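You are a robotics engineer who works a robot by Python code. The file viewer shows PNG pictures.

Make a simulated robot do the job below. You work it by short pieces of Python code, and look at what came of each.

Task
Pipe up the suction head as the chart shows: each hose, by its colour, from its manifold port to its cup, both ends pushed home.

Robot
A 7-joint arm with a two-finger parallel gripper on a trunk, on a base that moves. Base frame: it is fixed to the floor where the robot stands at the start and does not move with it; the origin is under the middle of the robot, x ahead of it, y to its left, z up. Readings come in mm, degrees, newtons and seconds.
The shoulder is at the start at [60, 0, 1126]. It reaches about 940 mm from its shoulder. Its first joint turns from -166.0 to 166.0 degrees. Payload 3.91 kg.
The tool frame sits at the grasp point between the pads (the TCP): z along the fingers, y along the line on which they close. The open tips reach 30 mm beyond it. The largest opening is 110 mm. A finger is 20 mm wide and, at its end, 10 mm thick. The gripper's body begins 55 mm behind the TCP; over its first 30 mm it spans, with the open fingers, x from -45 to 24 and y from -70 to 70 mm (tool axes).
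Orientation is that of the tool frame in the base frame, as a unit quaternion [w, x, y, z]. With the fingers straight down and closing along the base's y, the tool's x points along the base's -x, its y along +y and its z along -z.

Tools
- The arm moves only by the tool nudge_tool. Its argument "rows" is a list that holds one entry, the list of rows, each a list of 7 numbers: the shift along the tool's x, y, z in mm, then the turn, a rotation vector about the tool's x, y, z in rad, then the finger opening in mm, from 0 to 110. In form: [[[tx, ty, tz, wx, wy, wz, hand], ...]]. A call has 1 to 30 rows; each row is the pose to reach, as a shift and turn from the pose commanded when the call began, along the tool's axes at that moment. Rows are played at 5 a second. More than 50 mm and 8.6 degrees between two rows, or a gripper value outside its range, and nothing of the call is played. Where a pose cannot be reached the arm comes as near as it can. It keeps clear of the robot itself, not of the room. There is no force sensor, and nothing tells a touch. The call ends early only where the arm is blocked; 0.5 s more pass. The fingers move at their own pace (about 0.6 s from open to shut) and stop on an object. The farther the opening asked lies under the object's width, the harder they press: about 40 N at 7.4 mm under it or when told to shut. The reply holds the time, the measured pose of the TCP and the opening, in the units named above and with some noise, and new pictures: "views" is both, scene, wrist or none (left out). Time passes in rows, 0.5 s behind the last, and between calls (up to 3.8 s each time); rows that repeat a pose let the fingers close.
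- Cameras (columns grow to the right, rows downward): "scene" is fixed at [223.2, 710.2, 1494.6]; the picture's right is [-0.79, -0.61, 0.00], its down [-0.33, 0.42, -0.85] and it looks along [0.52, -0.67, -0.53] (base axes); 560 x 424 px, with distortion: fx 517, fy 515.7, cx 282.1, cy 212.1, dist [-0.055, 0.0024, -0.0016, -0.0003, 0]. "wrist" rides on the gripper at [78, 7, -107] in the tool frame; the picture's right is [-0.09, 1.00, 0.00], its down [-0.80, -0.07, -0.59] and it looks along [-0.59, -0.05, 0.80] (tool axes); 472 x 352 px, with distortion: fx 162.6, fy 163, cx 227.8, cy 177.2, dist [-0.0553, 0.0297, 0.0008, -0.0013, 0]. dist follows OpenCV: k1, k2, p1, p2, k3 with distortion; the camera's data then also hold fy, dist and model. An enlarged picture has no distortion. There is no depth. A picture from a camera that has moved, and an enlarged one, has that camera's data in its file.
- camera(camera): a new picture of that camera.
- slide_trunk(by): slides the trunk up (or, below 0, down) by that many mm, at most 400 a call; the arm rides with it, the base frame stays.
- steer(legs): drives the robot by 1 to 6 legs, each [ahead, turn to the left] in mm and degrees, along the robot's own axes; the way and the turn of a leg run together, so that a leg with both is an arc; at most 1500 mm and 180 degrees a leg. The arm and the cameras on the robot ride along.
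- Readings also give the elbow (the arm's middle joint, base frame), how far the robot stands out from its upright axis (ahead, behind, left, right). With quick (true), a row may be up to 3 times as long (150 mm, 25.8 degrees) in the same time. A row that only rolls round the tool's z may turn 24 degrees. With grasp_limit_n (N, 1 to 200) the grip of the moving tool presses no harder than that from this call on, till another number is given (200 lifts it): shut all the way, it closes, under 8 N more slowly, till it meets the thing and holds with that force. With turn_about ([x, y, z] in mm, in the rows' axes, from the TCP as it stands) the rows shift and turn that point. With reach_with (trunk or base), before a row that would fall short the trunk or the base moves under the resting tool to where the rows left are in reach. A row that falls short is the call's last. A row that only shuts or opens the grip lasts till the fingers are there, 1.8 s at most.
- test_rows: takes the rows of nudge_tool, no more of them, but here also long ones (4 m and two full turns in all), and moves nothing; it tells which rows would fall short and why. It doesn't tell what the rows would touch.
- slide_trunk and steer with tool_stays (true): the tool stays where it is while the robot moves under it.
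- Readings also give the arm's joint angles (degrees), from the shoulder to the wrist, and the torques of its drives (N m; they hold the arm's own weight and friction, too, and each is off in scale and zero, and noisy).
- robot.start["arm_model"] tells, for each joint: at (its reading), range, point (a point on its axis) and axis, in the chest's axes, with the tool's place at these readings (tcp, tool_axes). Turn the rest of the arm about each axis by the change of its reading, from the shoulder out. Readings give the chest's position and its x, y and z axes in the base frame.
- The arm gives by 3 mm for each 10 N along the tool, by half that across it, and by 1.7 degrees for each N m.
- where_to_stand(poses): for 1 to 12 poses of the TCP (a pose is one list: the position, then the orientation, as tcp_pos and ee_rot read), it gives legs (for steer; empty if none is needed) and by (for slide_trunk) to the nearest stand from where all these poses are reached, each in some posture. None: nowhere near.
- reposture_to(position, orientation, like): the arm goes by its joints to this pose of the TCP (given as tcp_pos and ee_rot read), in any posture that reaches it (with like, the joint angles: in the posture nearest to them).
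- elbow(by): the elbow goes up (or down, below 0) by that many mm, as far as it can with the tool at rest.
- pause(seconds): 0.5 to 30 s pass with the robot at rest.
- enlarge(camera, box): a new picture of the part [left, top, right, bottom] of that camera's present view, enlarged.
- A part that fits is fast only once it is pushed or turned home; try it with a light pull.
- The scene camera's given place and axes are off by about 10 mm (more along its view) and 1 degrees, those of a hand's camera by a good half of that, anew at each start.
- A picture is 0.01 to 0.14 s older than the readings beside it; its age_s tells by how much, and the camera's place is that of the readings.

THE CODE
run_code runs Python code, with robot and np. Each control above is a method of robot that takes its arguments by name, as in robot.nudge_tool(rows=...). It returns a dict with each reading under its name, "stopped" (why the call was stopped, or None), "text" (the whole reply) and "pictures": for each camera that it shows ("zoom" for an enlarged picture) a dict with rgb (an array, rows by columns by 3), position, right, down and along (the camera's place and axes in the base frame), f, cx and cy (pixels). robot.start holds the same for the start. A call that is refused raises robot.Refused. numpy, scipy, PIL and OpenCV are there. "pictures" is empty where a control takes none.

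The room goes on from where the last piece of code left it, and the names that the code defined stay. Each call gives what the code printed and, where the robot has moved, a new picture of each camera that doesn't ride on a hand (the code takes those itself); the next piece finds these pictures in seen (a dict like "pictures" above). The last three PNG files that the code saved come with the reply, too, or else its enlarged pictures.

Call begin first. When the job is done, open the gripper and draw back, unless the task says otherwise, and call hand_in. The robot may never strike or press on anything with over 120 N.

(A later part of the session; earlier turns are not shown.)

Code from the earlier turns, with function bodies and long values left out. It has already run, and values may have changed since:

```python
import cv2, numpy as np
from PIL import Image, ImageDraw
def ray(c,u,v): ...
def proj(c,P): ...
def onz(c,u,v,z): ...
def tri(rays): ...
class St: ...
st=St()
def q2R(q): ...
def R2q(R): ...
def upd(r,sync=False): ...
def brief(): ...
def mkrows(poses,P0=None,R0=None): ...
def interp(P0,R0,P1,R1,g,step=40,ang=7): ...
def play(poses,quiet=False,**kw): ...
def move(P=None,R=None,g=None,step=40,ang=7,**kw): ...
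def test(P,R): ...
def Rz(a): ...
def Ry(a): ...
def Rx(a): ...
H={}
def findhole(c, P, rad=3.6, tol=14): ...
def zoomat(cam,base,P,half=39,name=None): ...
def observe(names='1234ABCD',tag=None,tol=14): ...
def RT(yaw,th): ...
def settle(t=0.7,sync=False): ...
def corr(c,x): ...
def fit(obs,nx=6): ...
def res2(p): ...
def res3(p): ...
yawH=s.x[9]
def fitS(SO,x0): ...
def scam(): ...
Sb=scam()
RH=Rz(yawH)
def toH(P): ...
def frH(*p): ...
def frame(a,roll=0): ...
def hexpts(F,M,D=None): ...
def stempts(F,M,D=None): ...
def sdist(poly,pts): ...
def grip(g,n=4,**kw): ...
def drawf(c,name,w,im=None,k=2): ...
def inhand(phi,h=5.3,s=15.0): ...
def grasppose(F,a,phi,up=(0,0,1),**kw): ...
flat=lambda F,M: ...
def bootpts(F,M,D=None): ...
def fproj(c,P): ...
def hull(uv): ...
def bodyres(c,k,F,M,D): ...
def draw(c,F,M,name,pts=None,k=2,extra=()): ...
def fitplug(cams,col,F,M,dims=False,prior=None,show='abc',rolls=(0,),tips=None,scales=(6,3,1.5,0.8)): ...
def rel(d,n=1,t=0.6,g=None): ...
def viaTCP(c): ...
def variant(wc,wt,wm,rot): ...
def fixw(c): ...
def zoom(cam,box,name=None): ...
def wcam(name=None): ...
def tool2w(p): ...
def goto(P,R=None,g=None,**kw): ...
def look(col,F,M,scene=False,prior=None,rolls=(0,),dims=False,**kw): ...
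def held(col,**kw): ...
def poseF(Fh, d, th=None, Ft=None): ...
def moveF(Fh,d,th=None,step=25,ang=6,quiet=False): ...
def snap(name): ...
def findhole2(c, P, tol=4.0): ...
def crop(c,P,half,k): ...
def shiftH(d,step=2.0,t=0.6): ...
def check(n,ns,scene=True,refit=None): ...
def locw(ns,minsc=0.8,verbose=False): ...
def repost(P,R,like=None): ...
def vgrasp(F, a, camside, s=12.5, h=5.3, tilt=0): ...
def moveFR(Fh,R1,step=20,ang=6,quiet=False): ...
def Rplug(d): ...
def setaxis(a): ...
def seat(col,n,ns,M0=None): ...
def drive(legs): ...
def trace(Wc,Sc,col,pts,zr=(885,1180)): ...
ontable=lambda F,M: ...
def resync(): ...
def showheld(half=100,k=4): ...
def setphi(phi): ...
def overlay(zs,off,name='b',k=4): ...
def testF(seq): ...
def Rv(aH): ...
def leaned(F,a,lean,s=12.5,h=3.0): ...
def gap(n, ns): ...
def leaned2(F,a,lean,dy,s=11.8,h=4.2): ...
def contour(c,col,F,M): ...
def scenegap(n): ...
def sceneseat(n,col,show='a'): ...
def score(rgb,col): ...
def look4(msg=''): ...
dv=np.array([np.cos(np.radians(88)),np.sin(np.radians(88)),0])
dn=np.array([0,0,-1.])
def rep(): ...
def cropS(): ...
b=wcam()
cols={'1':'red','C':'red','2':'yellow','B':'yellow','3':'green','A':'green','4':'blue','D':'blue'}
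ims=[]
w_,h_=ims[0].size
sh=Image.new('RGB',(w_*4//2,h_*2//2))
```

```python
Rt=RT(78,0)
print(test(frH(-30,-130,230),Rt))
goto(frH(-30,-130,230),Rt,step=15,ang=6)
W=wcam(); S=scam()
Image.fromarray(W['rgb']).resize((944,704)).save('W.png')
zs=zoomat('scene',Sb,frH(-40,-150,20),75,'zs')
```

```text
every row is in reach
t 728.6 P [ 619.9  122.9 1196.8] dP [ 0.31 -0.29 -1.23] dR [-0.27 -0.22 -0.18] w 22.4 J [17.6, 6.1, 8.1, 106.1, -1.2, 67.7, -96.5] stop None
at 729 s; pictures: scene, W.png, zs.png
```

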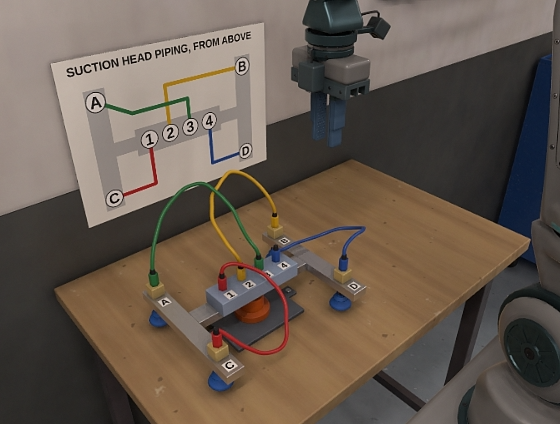

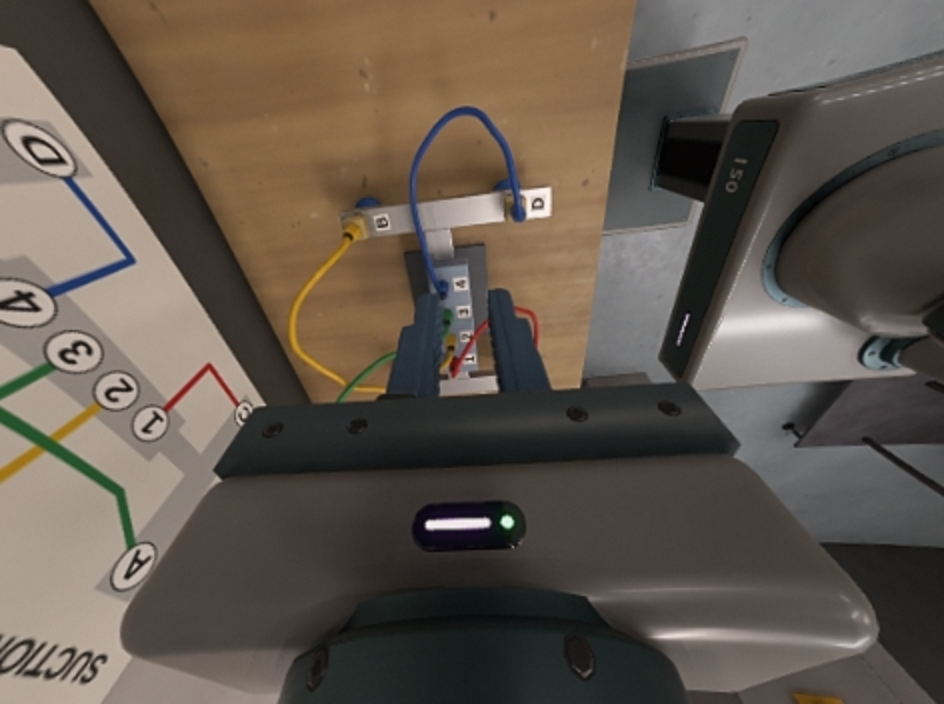

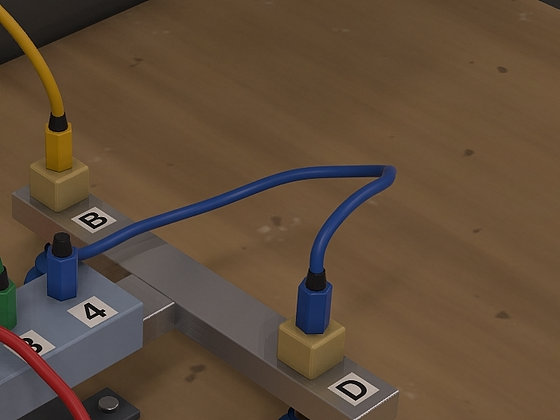

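```python
def hose3d(Wc,wpts,Sc,spts,k=0.5):
    sp=np.array(spts,float); t=np.linspace(0,len(sp)-1,300); dense=np.stack([np.interp(t,np.arange(len(sp)),sp[:,i]) for i in (0,1)],1)
    rs=[ray(Sc,*p) for p in dense]; out=[]
    for p in wpts:
        r=ray(Wc,p[0]*k,p[1]*k); c=[tri([r,q]) for q in rs]; e=np.array([x[1][0] for x in c])
        idx=[i for i in range(len(e)) if e[i]<2.5 and e[i]<=e[max(0,i-12):i+13].min()]
        seen_=[]; 
        for i in idx:
            if not seen_ or i-seen_[-1]>12: seen_.append(i)
        print(p,[ (toH(c[i][0]).round(0).tolist(),e[i]) for i in seen_])
hose3d(W,[(432,270),(420,230),(413,185),(420,150),(440,122),(466,110),(485,118),(503,148),(514,180),(518,205)],zs,[(78,256),(130,231),(180,213),(230,197),(280,179),(320,172),(360,172),(388,172),(388,180),(365,194),(335,220),(318,250),(316,272)])
```

```text
(432, 270) [([8.0, -76.0, 6.0], np.float64(0.2))]
(420, 230) [([14.0, -118.0, -2.0], np.float64(0.0))]
(413, 185) [([14.0, -160.0, -9.0], np.float64(0.1))]
(420, 150) [([1.0, -189.0, -3.0], np.float64(0.2))]
(440, 122) [([-21.0, -208.0, 5.0], np.float64(0.2)), ([-19.0, -208.0, -35.0], np.float64(0.1)), ([-17.0, -207.0, -52.0], np.float64(1.1))]
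(466, 110) [([-44.0, -214.0, 14.0], np.float64(0.1)), ([-44.0, -214.0, 6.0], np.float64(0.0))]
(485, 118) [([-57.0, -206.0, 24.0], np.float64(1.2)), ([-57.0, -206.0, 20.0], np.float64(1.1))]
(503, 148) [([-70.0, -185.0, 40.0], np.float64(0.1)), ([-71.0, -185.0, 38.0], np.float64(0.7)), ([-71.0, -185.0, 35.0], np.float64(0.0))]
(514, 180) [([-76.0, -163.0, 53.0], np.float64(0.1)), ([-78.0, -161.0, 42.0], np.float64(0.0))]
(518, 205) [([-78.0, -145.0, 62.0], np.float64(0.0)), ([-81.0, -140.0, 41.0], np.float64(0.0))]
at 729 s; pictures: none, as the robot has not moved
```

```python
def Rfing(d,el):
    dh=Rz(d+yawH)@[1,0,0]; e=np.radians(el); z=dh*np.cos(e)-np.array([0,0,1.])*np.sin(e); x=-dh*np.sin(e)-np.array([0,0,1.])*np.cos(e)
    return np.stack([x,np.cross(z,x),z],1)
Rk=Rfing(90,35); st.Ft=np.array([-10,0,-5.])
print(testF([([-44,-280,150],Rk),([-44,-275,5],Rk),([-44,-214,-5],Rk),([-44,-185,110],Rk),([-42,-90,150],Rk)]))
grip(0,3,quiet=True)
moveFR([-44,-280,170],Rk,step=15,ang=5,quiet=True)
moveFR([-44,-275,5],Rk,step=12)
zs=zoomat('scene',Sb,frH(-40,-200,20),90,'zs')
```

```text
every row is in reach
t 735.5 P [579.2 -19.2 960.6] dP [-0.72 -0.53 -1.37] dR [-0.15 -0.33  0.11] w 0.0 J [46.9, 50.3, 3.0, 93.8, 34.8, 81.4, -153.7] stop None
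at 736 s; pictures: scene, zs.png
```

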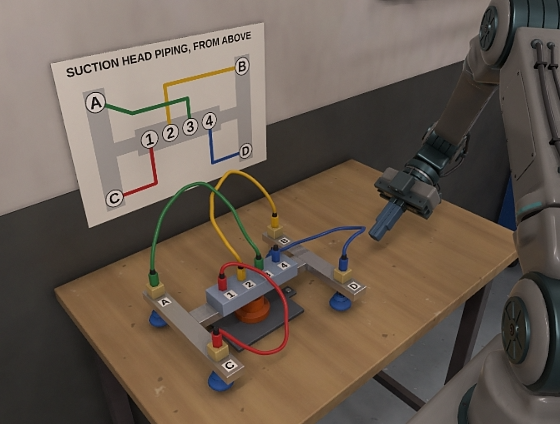

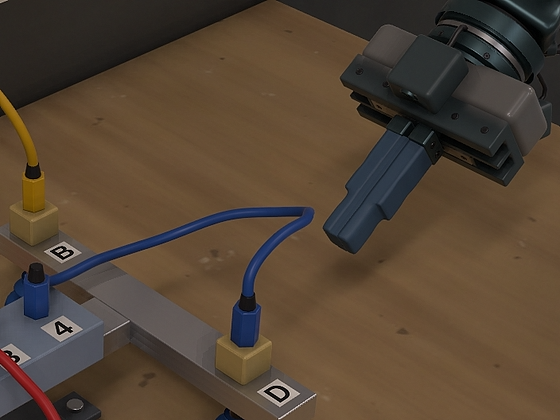

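```python
moveFR([-42,-212,-3],Rk,step=8,quiet=True)
zs=zoomat('scene',Sb,frH(-40,-170,40),90,'zs1')
def arc(a,r=120): return [-42,-92-r*np.cos(np.radians(a)),26+r*np.sin(np.radians(a))]
for a in (0,15,30): moveFR(arc(a),Rk,step=6,quiet=True)
zs=zoomat('scene',Sb,frH(-40,-170,60),90,'zs2')
for a in (45,55): moveFR(arc(a),Rk,step=6,quiet=True)
zs=zoomat('scene',Sb,frH(-40,-140,70),90,'zs3'); brief()
```

```text
t 745.1 P [ 601.7   94.6 1080.4] dP [-0.34  1.25 -0.87] dR [ 0.13  0.05 -0.13] w 0.0 J [40.7, 30.2, 7.7, 108.9, 40.8, 80.5, -144.2] stop None
at 745 s; pictures: scene, zs1.png, zs2.png, zs3.png
```

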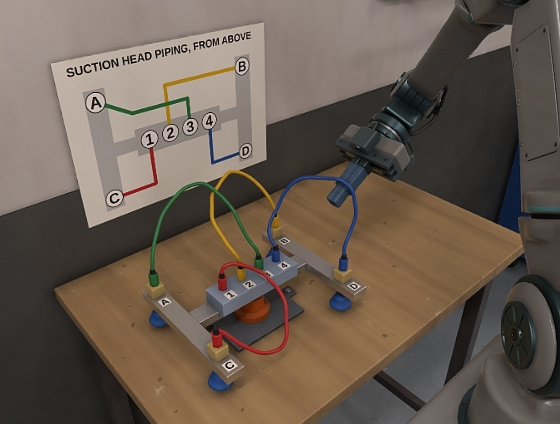

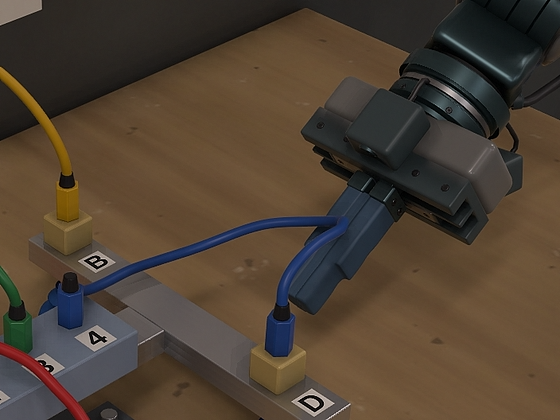

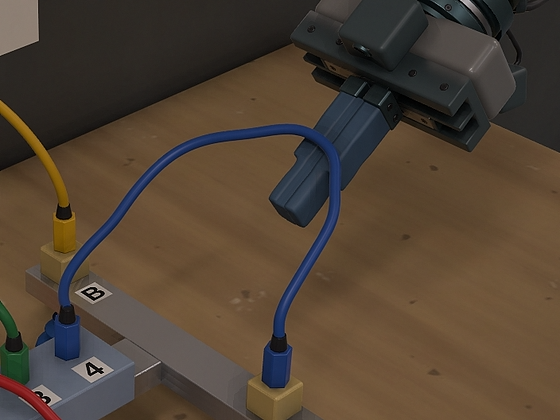

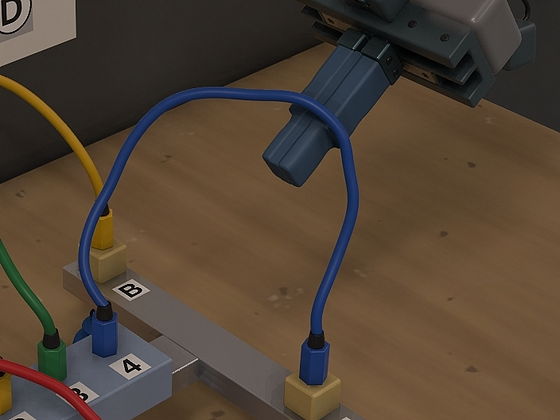

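```python
moveFR([-45,-140,134],Rk,step=5,quiet=True); moveFR([-50,-118,142],Rk,step=5,quiet=True); settle(1.0)
zs=zoomat('scene',Sb,frH(-40,-110,80),90,'zs1')
W=wcam(); Image.fromarray(W['rgb']).resize((944,704)).save('W.png')
```

```text
at 749 s; pictures: scene, zs1.png, W.png
```

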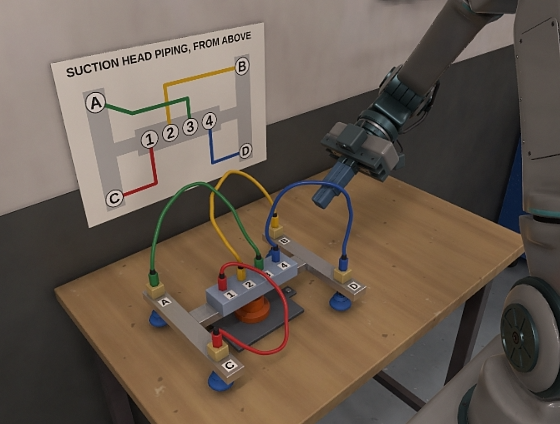

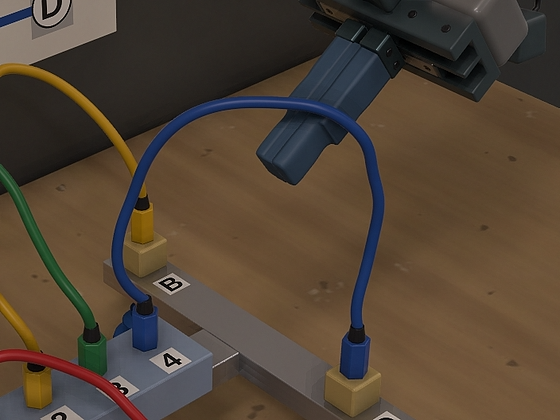

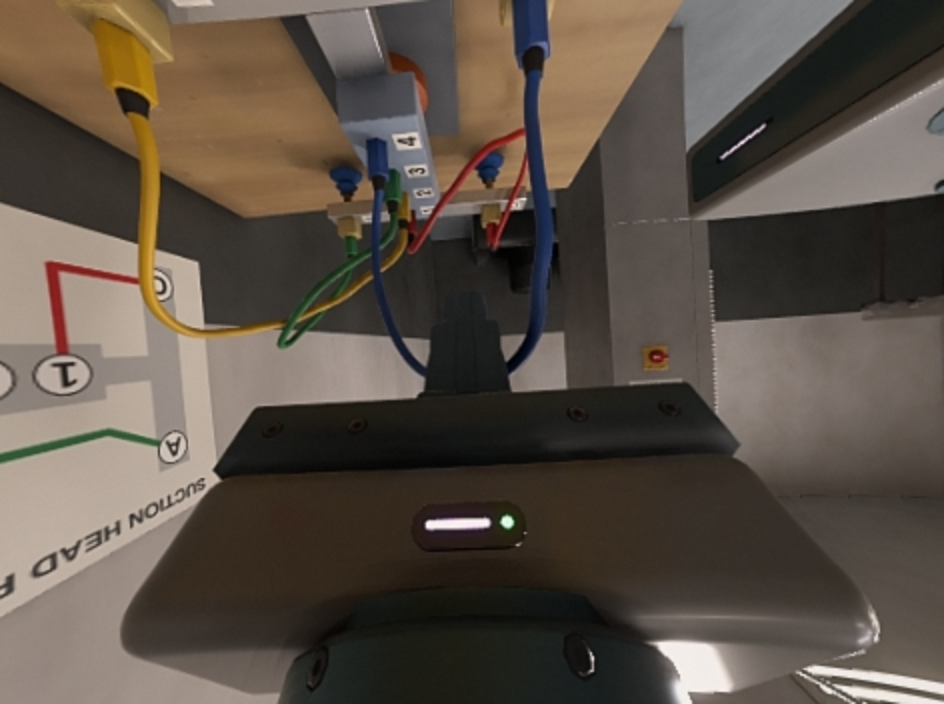

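```python
ims=[]
for Fh in ([-50,-130,138],[-50,-150,136],[-50,-175,136]):
    moveFR(Fh,Rk,step=2.5,quiet=True); settle(1.5)
    ims.append(zoomat('scene',Sb,frH(-40,-110,80),90)['rgb'])
Image.fromarray(np.concatenate(ims,1)).save('seq.png')
```

```text
at 760 s; pictures: scene, seq.png
```

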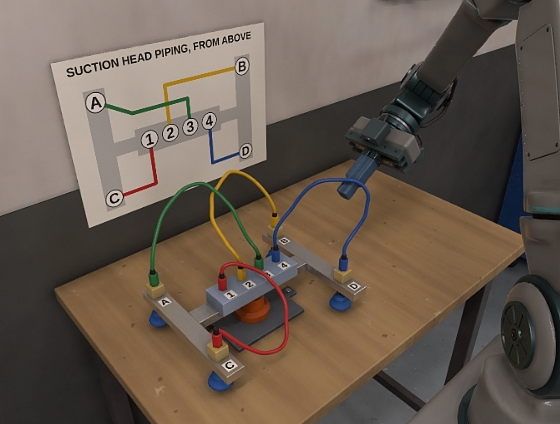

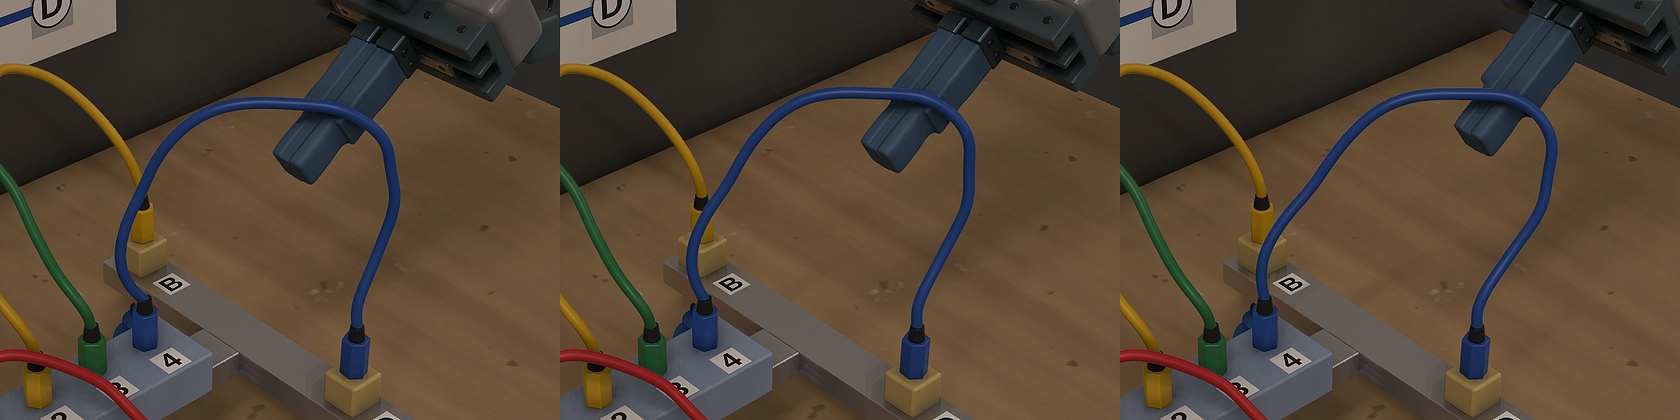

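```python
ims=[]
moveFR([-50,-130,140],Rk,step=5,quiet=True)
for Fh in ([-50,-105,142],[-50,-88,140],[-50,-72,136]):
    moveFR(Fh,Rk,step=2.5,quiet=True); settle(1.5)
    ims.append(zoomat('scene',Sb,frH(-40,-80,80),90)['rgb'])
Image.fromarray(np.concatenate(ims,1)).save('seq.png')
W=wcam(); Image.fromarray(W['rgb']).resize((944,704)).save('W.png')
```

```text
at 773 s; pictures: scene, seq.png, W.png
```

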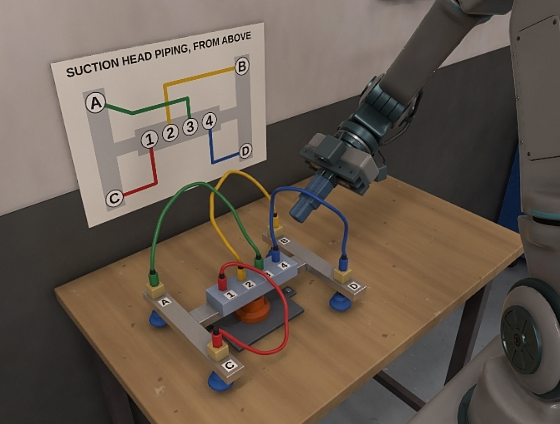

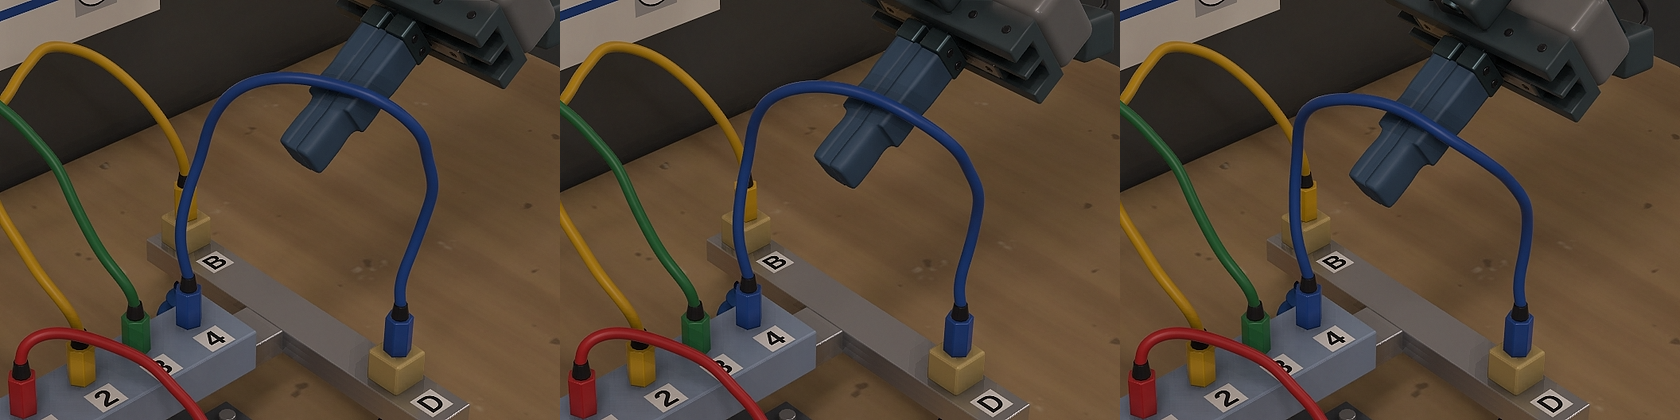

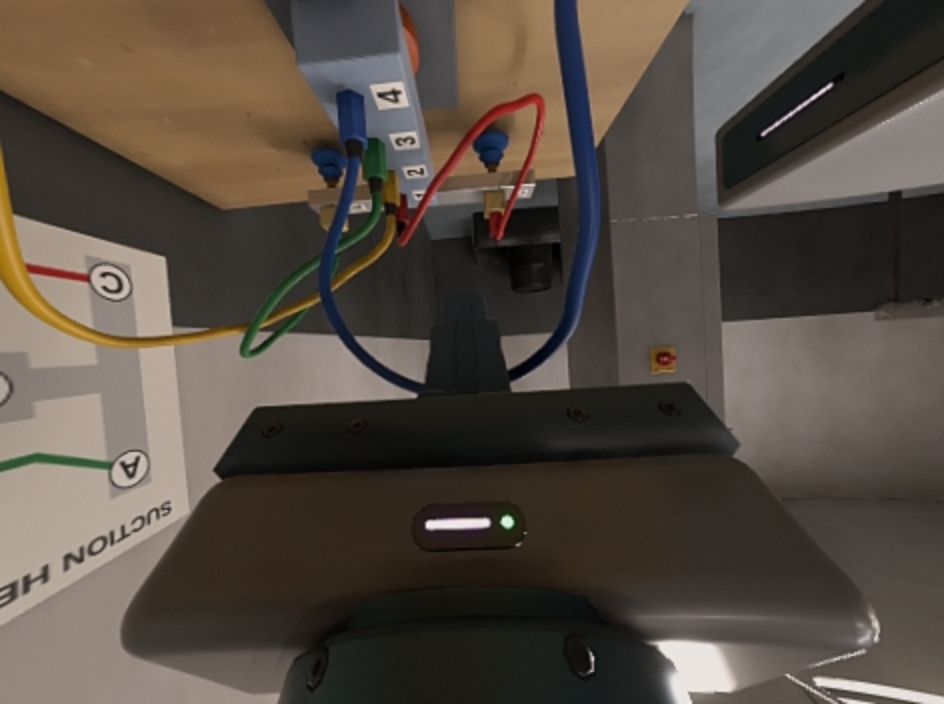

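```python
ims=[]
for Fh in ([-50,-58,131],[-50,-44,124],[-50,-54,114]):
    moveFR(Fh,Rk,step=2.5,quiet=True); settle(1.5)
    ims.append(zoomat('scene',Sb,frH(-40,-70,80),90)['rgb'])
Image.fromarray(np.concatenate(ims,1)).save('seq.png')
W=wcam(); Image.fromarray(W['rgb']).resize((944,704)).save('W.png')
```

```text
at 782 s; pictures: scene, seq.png, W.png
```

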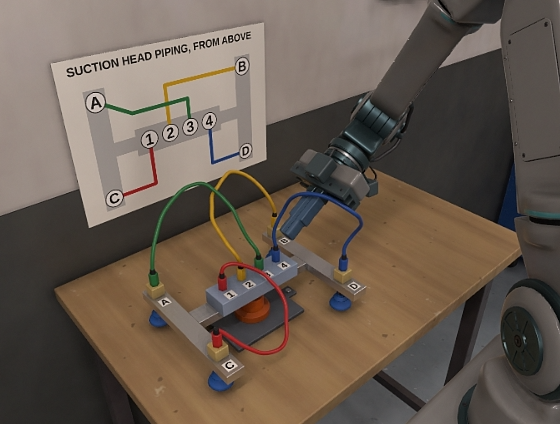

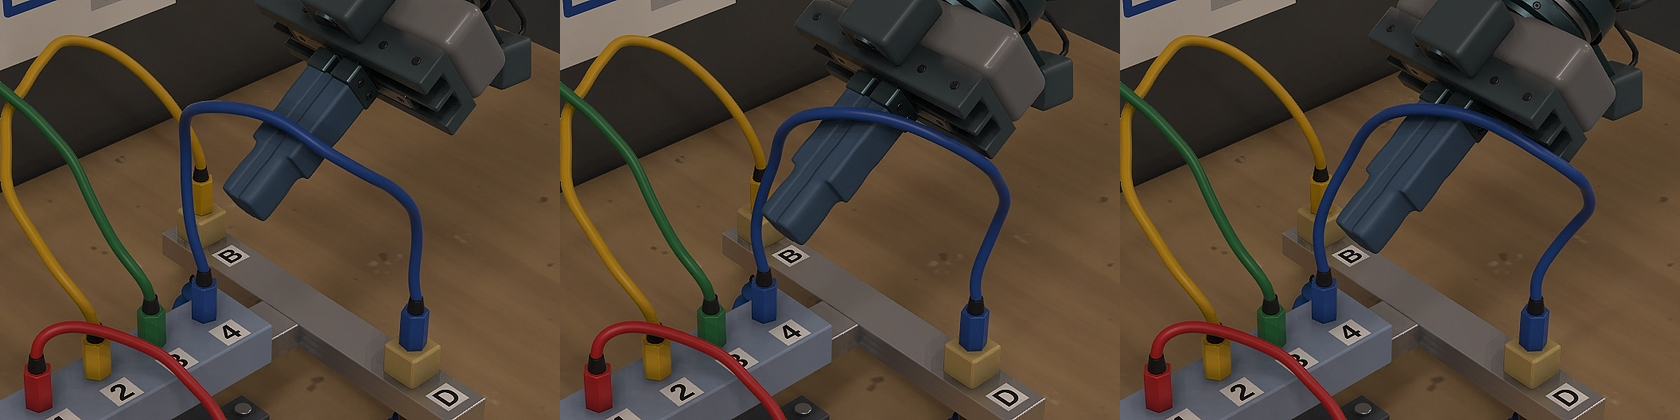

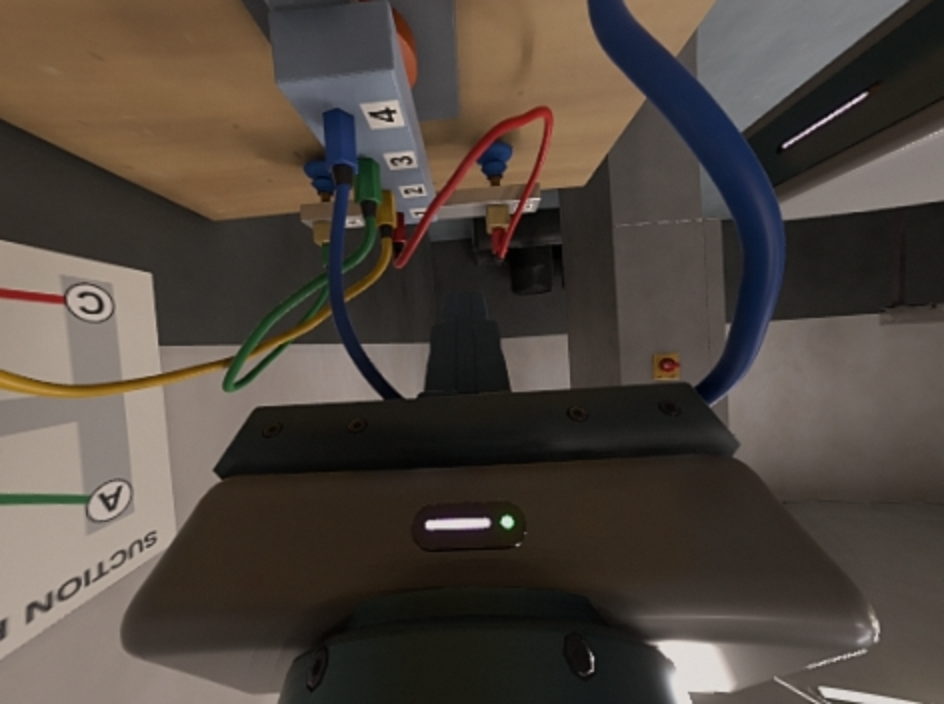

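```python
ims=[]
for Fh in ([-48,-110,122],[-44,-165,100],[-42,-200,55]):
    moveFR(Fh,Rk,step=4,quiet=True); settle(0.8)
    ims.append(zoomat('scene',Sb,frH(-40,-130,60),90)['rgb'])
Image.fromarray(np.concatenate(ims,1)).save('seq.png'); brief()
```

```text
t 794.4 P [ 595.    53.9 1013. ] dP [-0.13 -0.9   1.03] dR [ 0.18  0.08 -0.21] w 0.0 J [42.0, 40.1, 4.7, 104.9, 39.1, 78.3, -150.5] stop None
at 794 s; pictures: scene, seq.png
```

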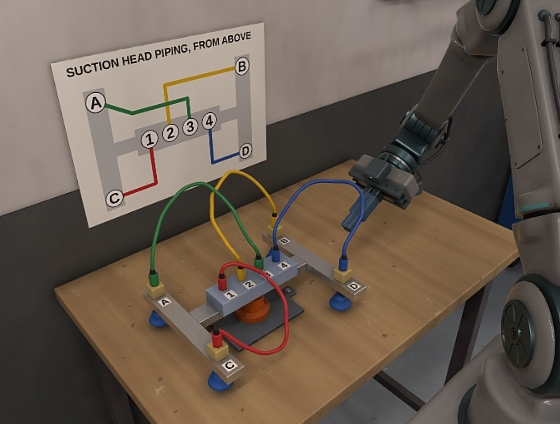

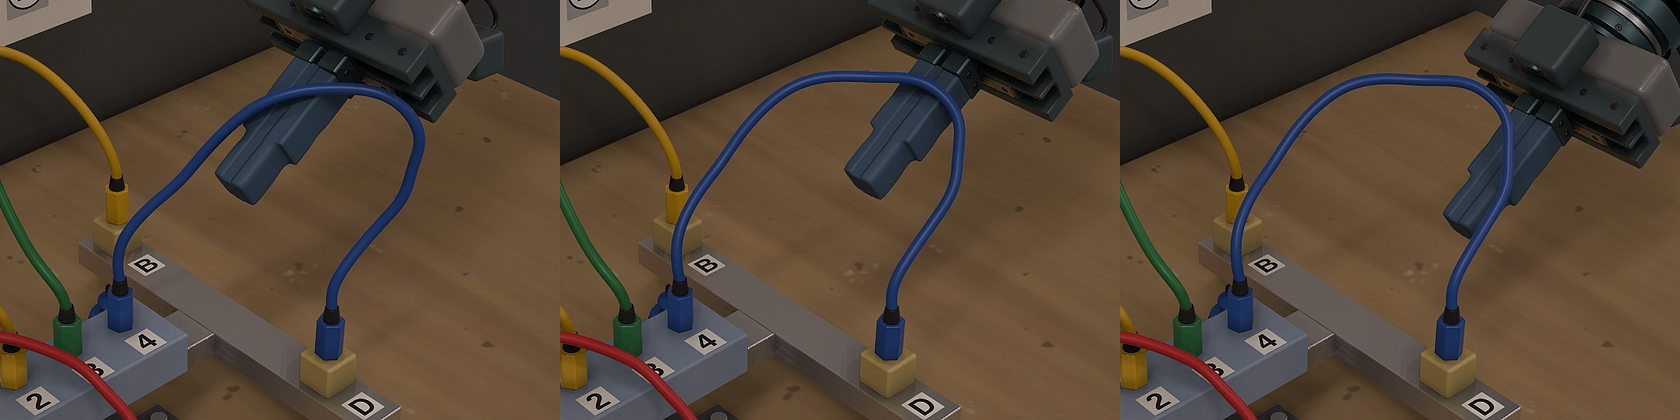

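```python
ims=[]
for Fh in ([-42,-225,45],[-42,-290,45]):
    moveFR(Fh,Rk,step=4,quiet=True); settle(1.0)
    ims.append(zoomat('scene',Sb,frH(-40,-130,60),90)['rgb'])
settle(8); ims.append(zoomat('scene',Sb,frH(-40,-130,60),90)['rgb'])
Image.fromarray(np.concatenate(ims,1)).save('seq.png'); brief()
```

```text
t 809.9 P [ 579.1  -34.  1000.4] dP [-0.14 -0.21 -1.57] dR [ 0.18  0.08 -0.21] w 0.0 J [47.4, 47.4, 2.6, 91.3, 34.1, 86.7, -150.9] stop None
at 810 s; pictures: scene, seq.png
```

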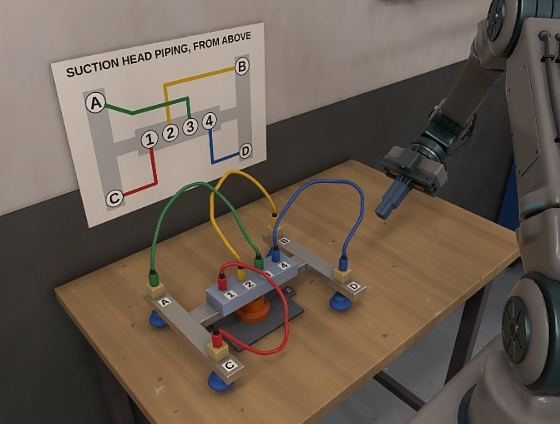

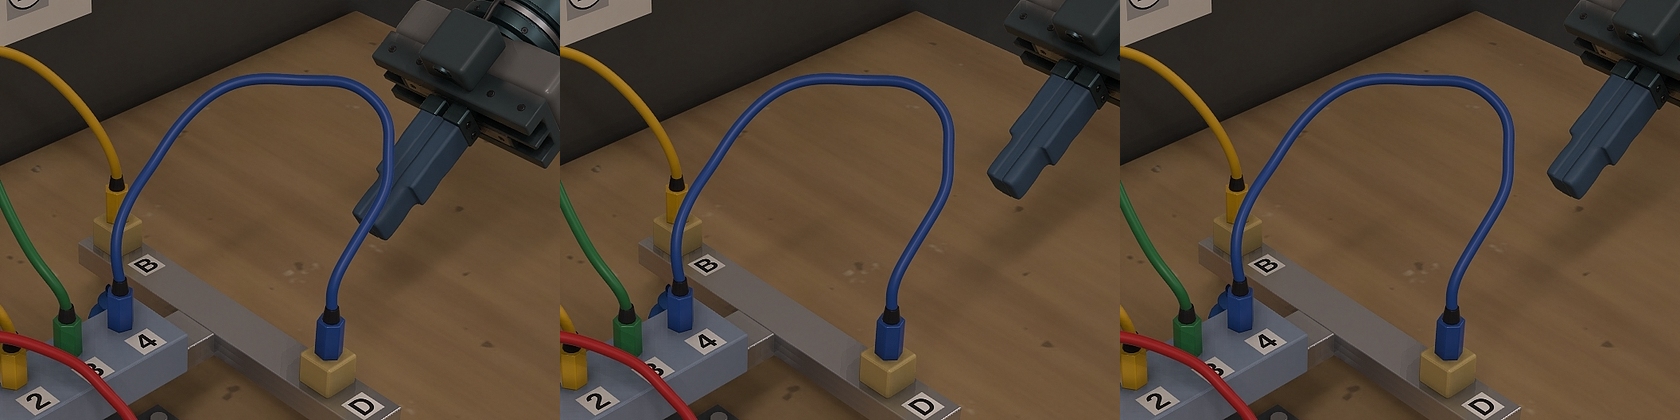

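```python
moveFR([-42,-300,230],Rk,step=15,quiet=True)
Rt=RT(40,0)
print(test(frH(-70,30,240),Rt))
move(frH(-70,-200,240),Rt,step=15,ang=6,quiet=True)
goto(frH(-70,30,240),Rt,step=15,ang=6); print(toH(st.r['elbow']))
W=wcam()
Image.fromarray(W['rgb']).resize((944,704)).save('W.png')
zs=zoomat('scene',Sb,frH(-70,55,10),75,'zs')
```

```text
every row is in reach
t 819.8 P [ 609.1  288.3 1206.7] dP [ 0.64  0.56 -1.33] dR [-0.07 -0.15 -0.01] w 0.0 J [4.9, 0.6, 18.2, 111.1, -0.2, 68.2, -36.2] stop None
[-402.85  -52.4   538.37]
at 820 s; pictures: scene, W.png, zs.png
```

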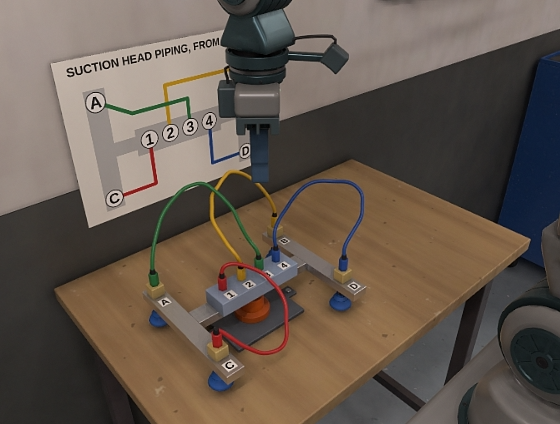

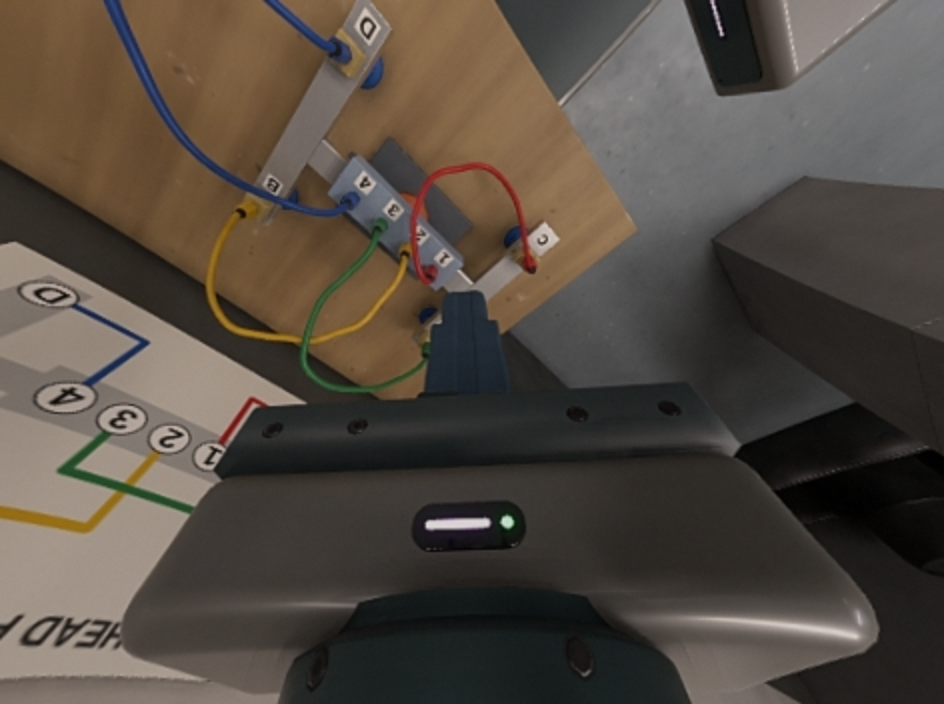

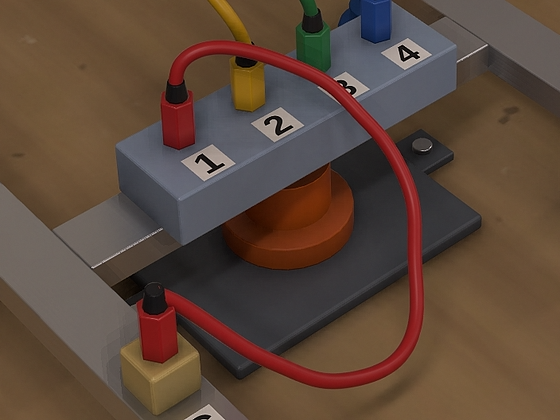

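```python
hose3d(W,[(418,265),(415,230),(420,195),(432,176),(455,168),(478,166),(500,179),(517,205),(527,240),(532,260)],zs,[(177,80),(190,56),(218,47),(270,56),(320,80),(365,120),(400,168),(415,220),(417,280),(415,330),(398,362),(365,378),(320,380),(275,366),(225,335),(170,297)])
```

```text
(418, 265) [([-8.0, 32.0, 40.0], np.float64(0.0))]
(415, 230) [([-28.0, 9.0, 27.0], np.float64(0.1)), ([21.0, 28.0, -145.0], np.float64(0.2))]
(420, 195) [([-51.0, -8.0, 2.0], np.float64(0.2)), ([-17.0, 2.0, -165.0], np.float64(0.1))]
(432, 176) [([-69.0, -10.0, -17.0], np.float64(0.0)), ([-51.0, -4.0, -140.0], np.float64(0.1))]
(455, 168) [([-90.0, 2.0, -31.0], np.float64(0.0)), ([-84.0, 8.0, -97.0], np.float64(0.0))]
(478, 166) [([-108.0, 18.0, -35.0], np.float64(0.0)), ([-107.0, 21.0, -56.0], np.float64(0.0))]
(500, 179) [([-118.0, 31.0, 33.0], np.float64(0.0)), ([-116.0, 47.0, -49.0], np.float64(0.1))]
(517, 205) [([-116.0, 48.0, 75.0], np.float64(0.1)), ([-113.0, 77.0, -32.0], np.float64(0.2))]
(527, 240) [([-106.0, 65.0, 102.0], np.float64(0.0)), ([-99.0, 105.0, -2.0], np.float64(0.1))]
(532, 260) [([-100.0, 77.0, 112.0], np.float64(0.1)), ([-91.0, 118.0, 17.0], np.float64(0.2))]
at 820 s; pictures: none, as the robot has not moved
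```

```python
Rk=Rfing(15,38); st.Ft=np.array([-10,0,5.])
path=[[-150,60,170],[-160,62,40],[-158,63,-38],[-112,75,-42],[-118,62,30],[-112,62,100],[-85,80,135]]
print(testF([(p,Rk) for p in path]))
print(st.r['robot x, y, heading'],st.r['stands out'],st.r['trunk travel left (down, up)'],toH(st.r['chest position']))
```

```text
would fall short: row 1, 2, 3, 4, 5, 6, 7 (row 1: joint 4 at its end (1 is at the shoulder); short by 37.0 mm and 19.0 degrees; the last pose is in reach with the trunk moved by -100.0 mm; with reach_with the robot looks for a place from which the rows are in reach)
[167.9, 272.0, -9.4] [490.0, 257.0, 258.0, 258.0] [-571.0, 39.0] [-501.68  -60.99  157.97]
at 820 s; pictures: scene
```

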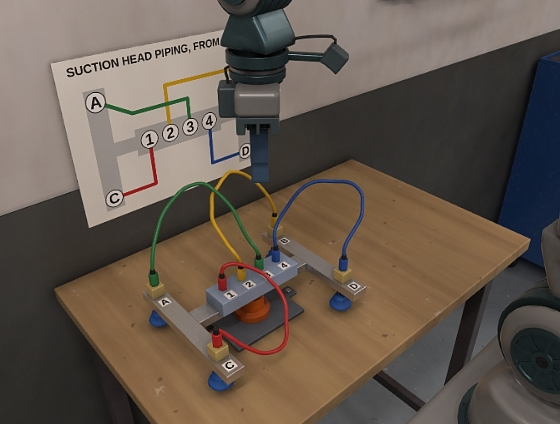

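```python
goto(frH(-90,160,260),RT(95,0),step=15,ang=7)
W=wcam(); im=Image.fromarray(W['rgb']).resize((944,704))
from PIL import ImageDraw
d=ImageDraw.Draw(im)
hd=np.radians(-9.4); c0=np.array([167.9,272.0])-170*np.array([np.cos(hd),np.sin(hd)])
for zz,colr in ((0,(255,0,0)),(400,(255,255,0))):
    pts=np.array([[c0[0]+300*np.cos(t),c0[1]+300*np.sin(t),zz] for t in np.linspace(0,2*np.pi,40)])
    uv=proj(W,pts)*2; d.line([tuple(p) for p in uv],fill=colr)
im.save('W.png')
```

```text
t 822.6 P [ 610.1  419.2 1228.3] dP [-1.63 -0.03  0.27] dR [0.08 0.08 0.03] w 0.0 J [-5.2, 5.4, 28.4, 102.8, -2.7, 72.7, -70.4] stop None
at 823 s; pictures: scene, W.png
```

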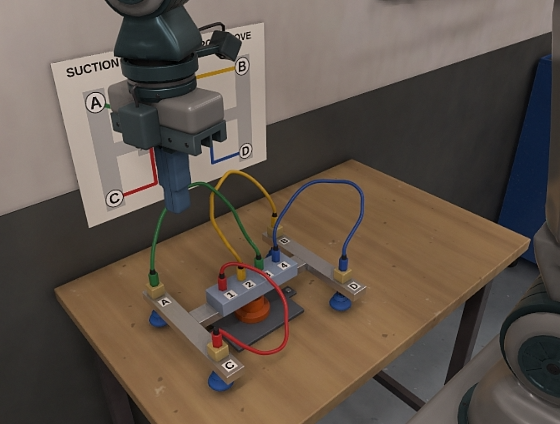

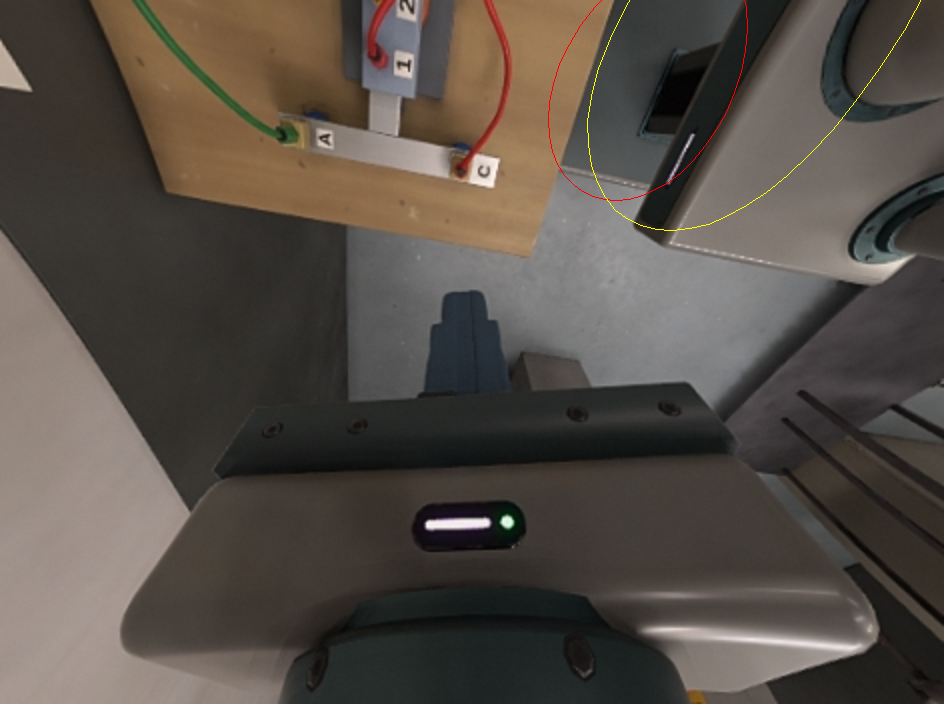

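```python
for p in [(850,292),(725,415),(550,358)]: print(onz(W,p[0]/2,p[1]/2,0).round(0))
xw=onz(W,850/2,292/2,0)[0]
assert xw<-600
goto(frH(-40,60,260),RT(10,0),step=15,ang=7)
drive([[-170,0]]); brief()
print(testF([(p,Rk) for p in path]))
```

```text
[-1199.   982.     0.]
[-1060.  1807.     0.]
[ 117. 1366.    0.]
t 826.1 P [ 642.3  312.4 1228.3] dP [-0.99  0.43  0.27] dR [ 0.12 -0.1   0.21] w 0.0 J [-0.7, 5.5, 16.6, 102.2, -1.5, 72.4, -2.1] stop None
stopped None chest [-669.6   -62.25  158.37] heading 0.46916052072841374 [511.0, 258.0, 258.0, 258.0]
t 828.7 P [ 476.7  340.1 1228.2] dP [0. 0. 0.] dR [0.03 0.01 0.06] w 0.0 J [-0.7, 5.5, 16.6, 102.2, -1.5, 72.4, -2.2] stop None
every row is in reach
at 829 s; pictures: scene
```

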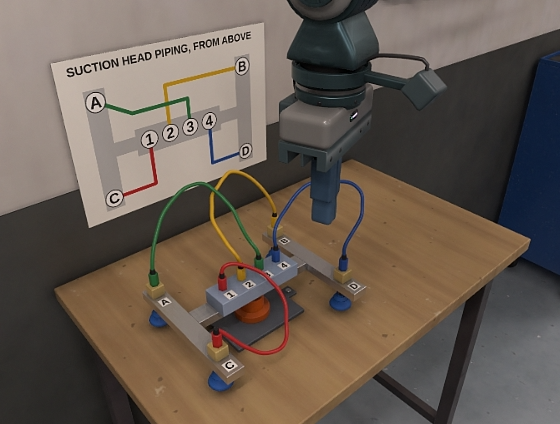

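```python
moveFR(path[0],Rk,step=15,ang=5,quiet=True)
moveFR(path[1],Rk,step=12,quiet=True)
moveFR(path[2],Rk,step=8); print(toH(st.r['elbow']))
zs=zoomat('scene',Sb,frH(-100,65,-10),90,'zs')
W=wcam(); Image.fromarray(W['rgb']).resize((944,704)).save('W.png')
```

```text
t 836.4 P [516.8 336.3 924.3] dP [-0.81  1.39 -0.93] dR [-0.09 -0.26  0.35] w 0.0 J [-4.4, 38.9, 11.4, 142.9, 4.1, -53.5, -9.0] stop None
[-342.94  -31.8   432.07]
at 836 s; pictures: scene, zs.png, W.png
```

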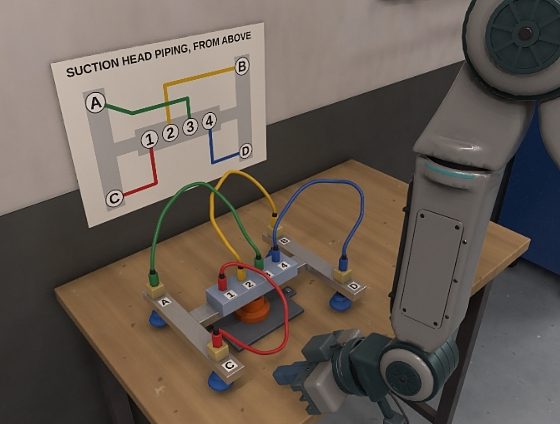

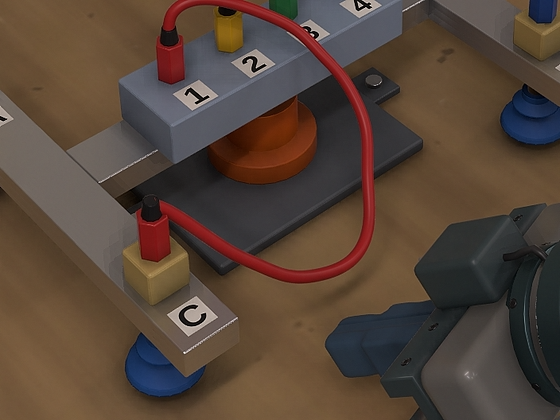

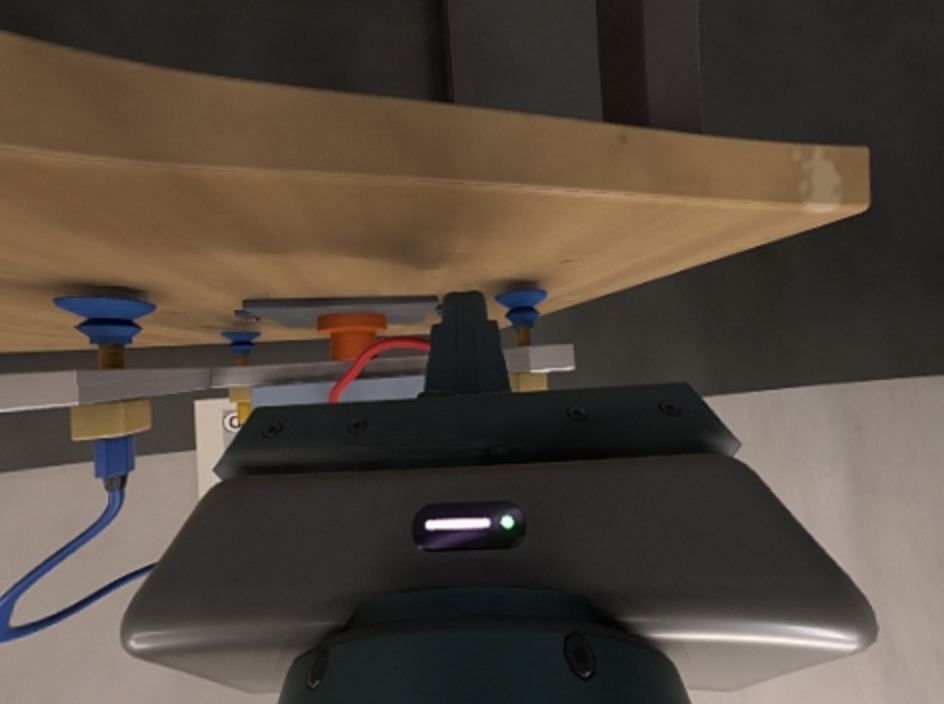

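```python
ims=[]
moveFR([-150,60,-46],Rk,step=4,quiet=True)
for Fh in ([-112,68,-46],[-115,62,0],[-118,58,45]):
    moveFR(Fh,Rk,step=5,quiet=True); settle(0.6)
    ims.append(zoomat('scene',Sb,frH(-85,65,20),90)['rgb'])
Image.fromarray(np.concatenate(ims,1)).save('seq.png'); brief()
```

```text
t 845.8 P [ 555.9  325.2 1007.5] dP [-0.2   2.27 -0.73] dR [-0.14 -0.26  0.19] w 0.0 J [-1.8, 25.2, 11.9, 138.0, 2.5, -34.8, -7.4] stop None
at 846 s; pictures: scene, seq.png
```

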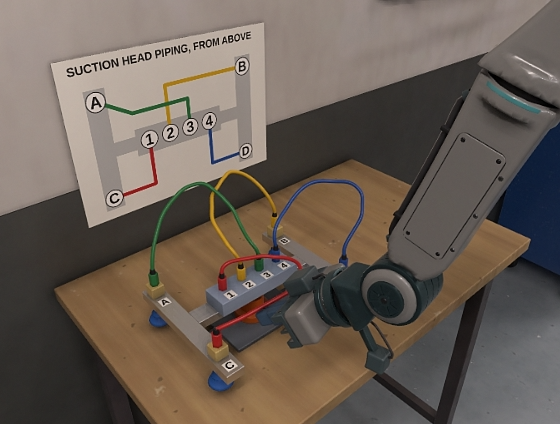

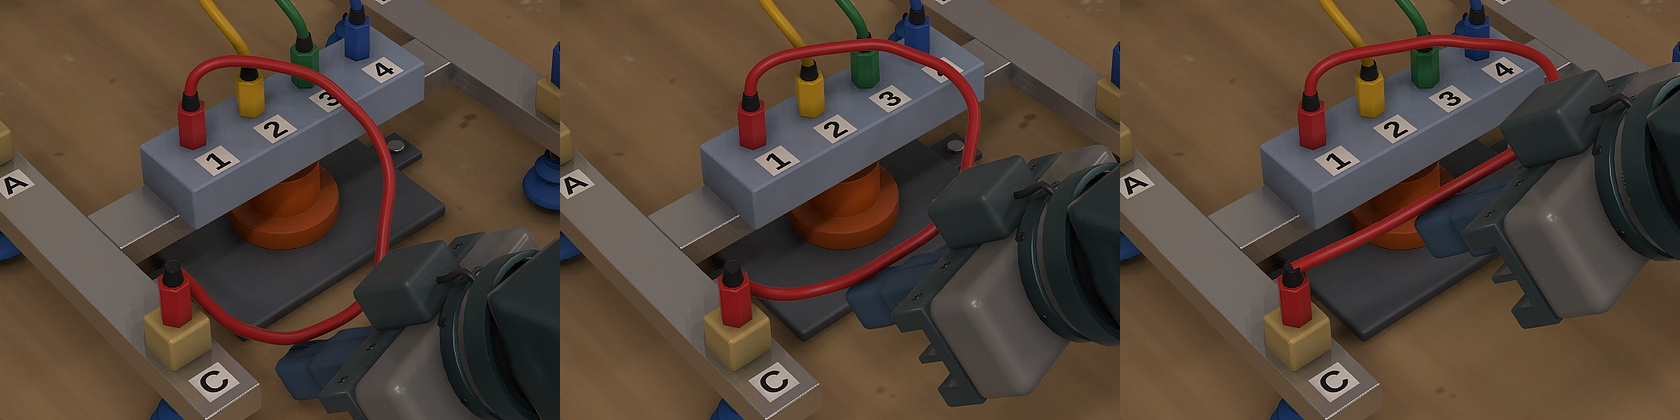

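```python
ims=[]
for Fh in ([-118,56,80],[-112,58,108],[-98,66,128]):
    moveFR(Fh,Rk,step=4,quiet=True); settle(0.8)
    ims.append(zoomat('scene',Sb,frH(-70,70,70),100)['rgb'])
Image.fromarray(np.concatenate(ims,1)).save('seq.png'); brief()
W=wcam(); Image.fromarray(W['rgb']).resize((944,704)).save('W.png')
```

```text
t 853.9 P [ 576.4  327.2 1091.6] dP [-0.8  -0.07  0.37] dR [-0.09 -0.26  0.35] w 0.0 J [-1.7, 14.3, 12.3, 132.0, 3.5, -18.2, -6.4] stop None
at 854 s; pictures: scene, seq.png, W.png
```

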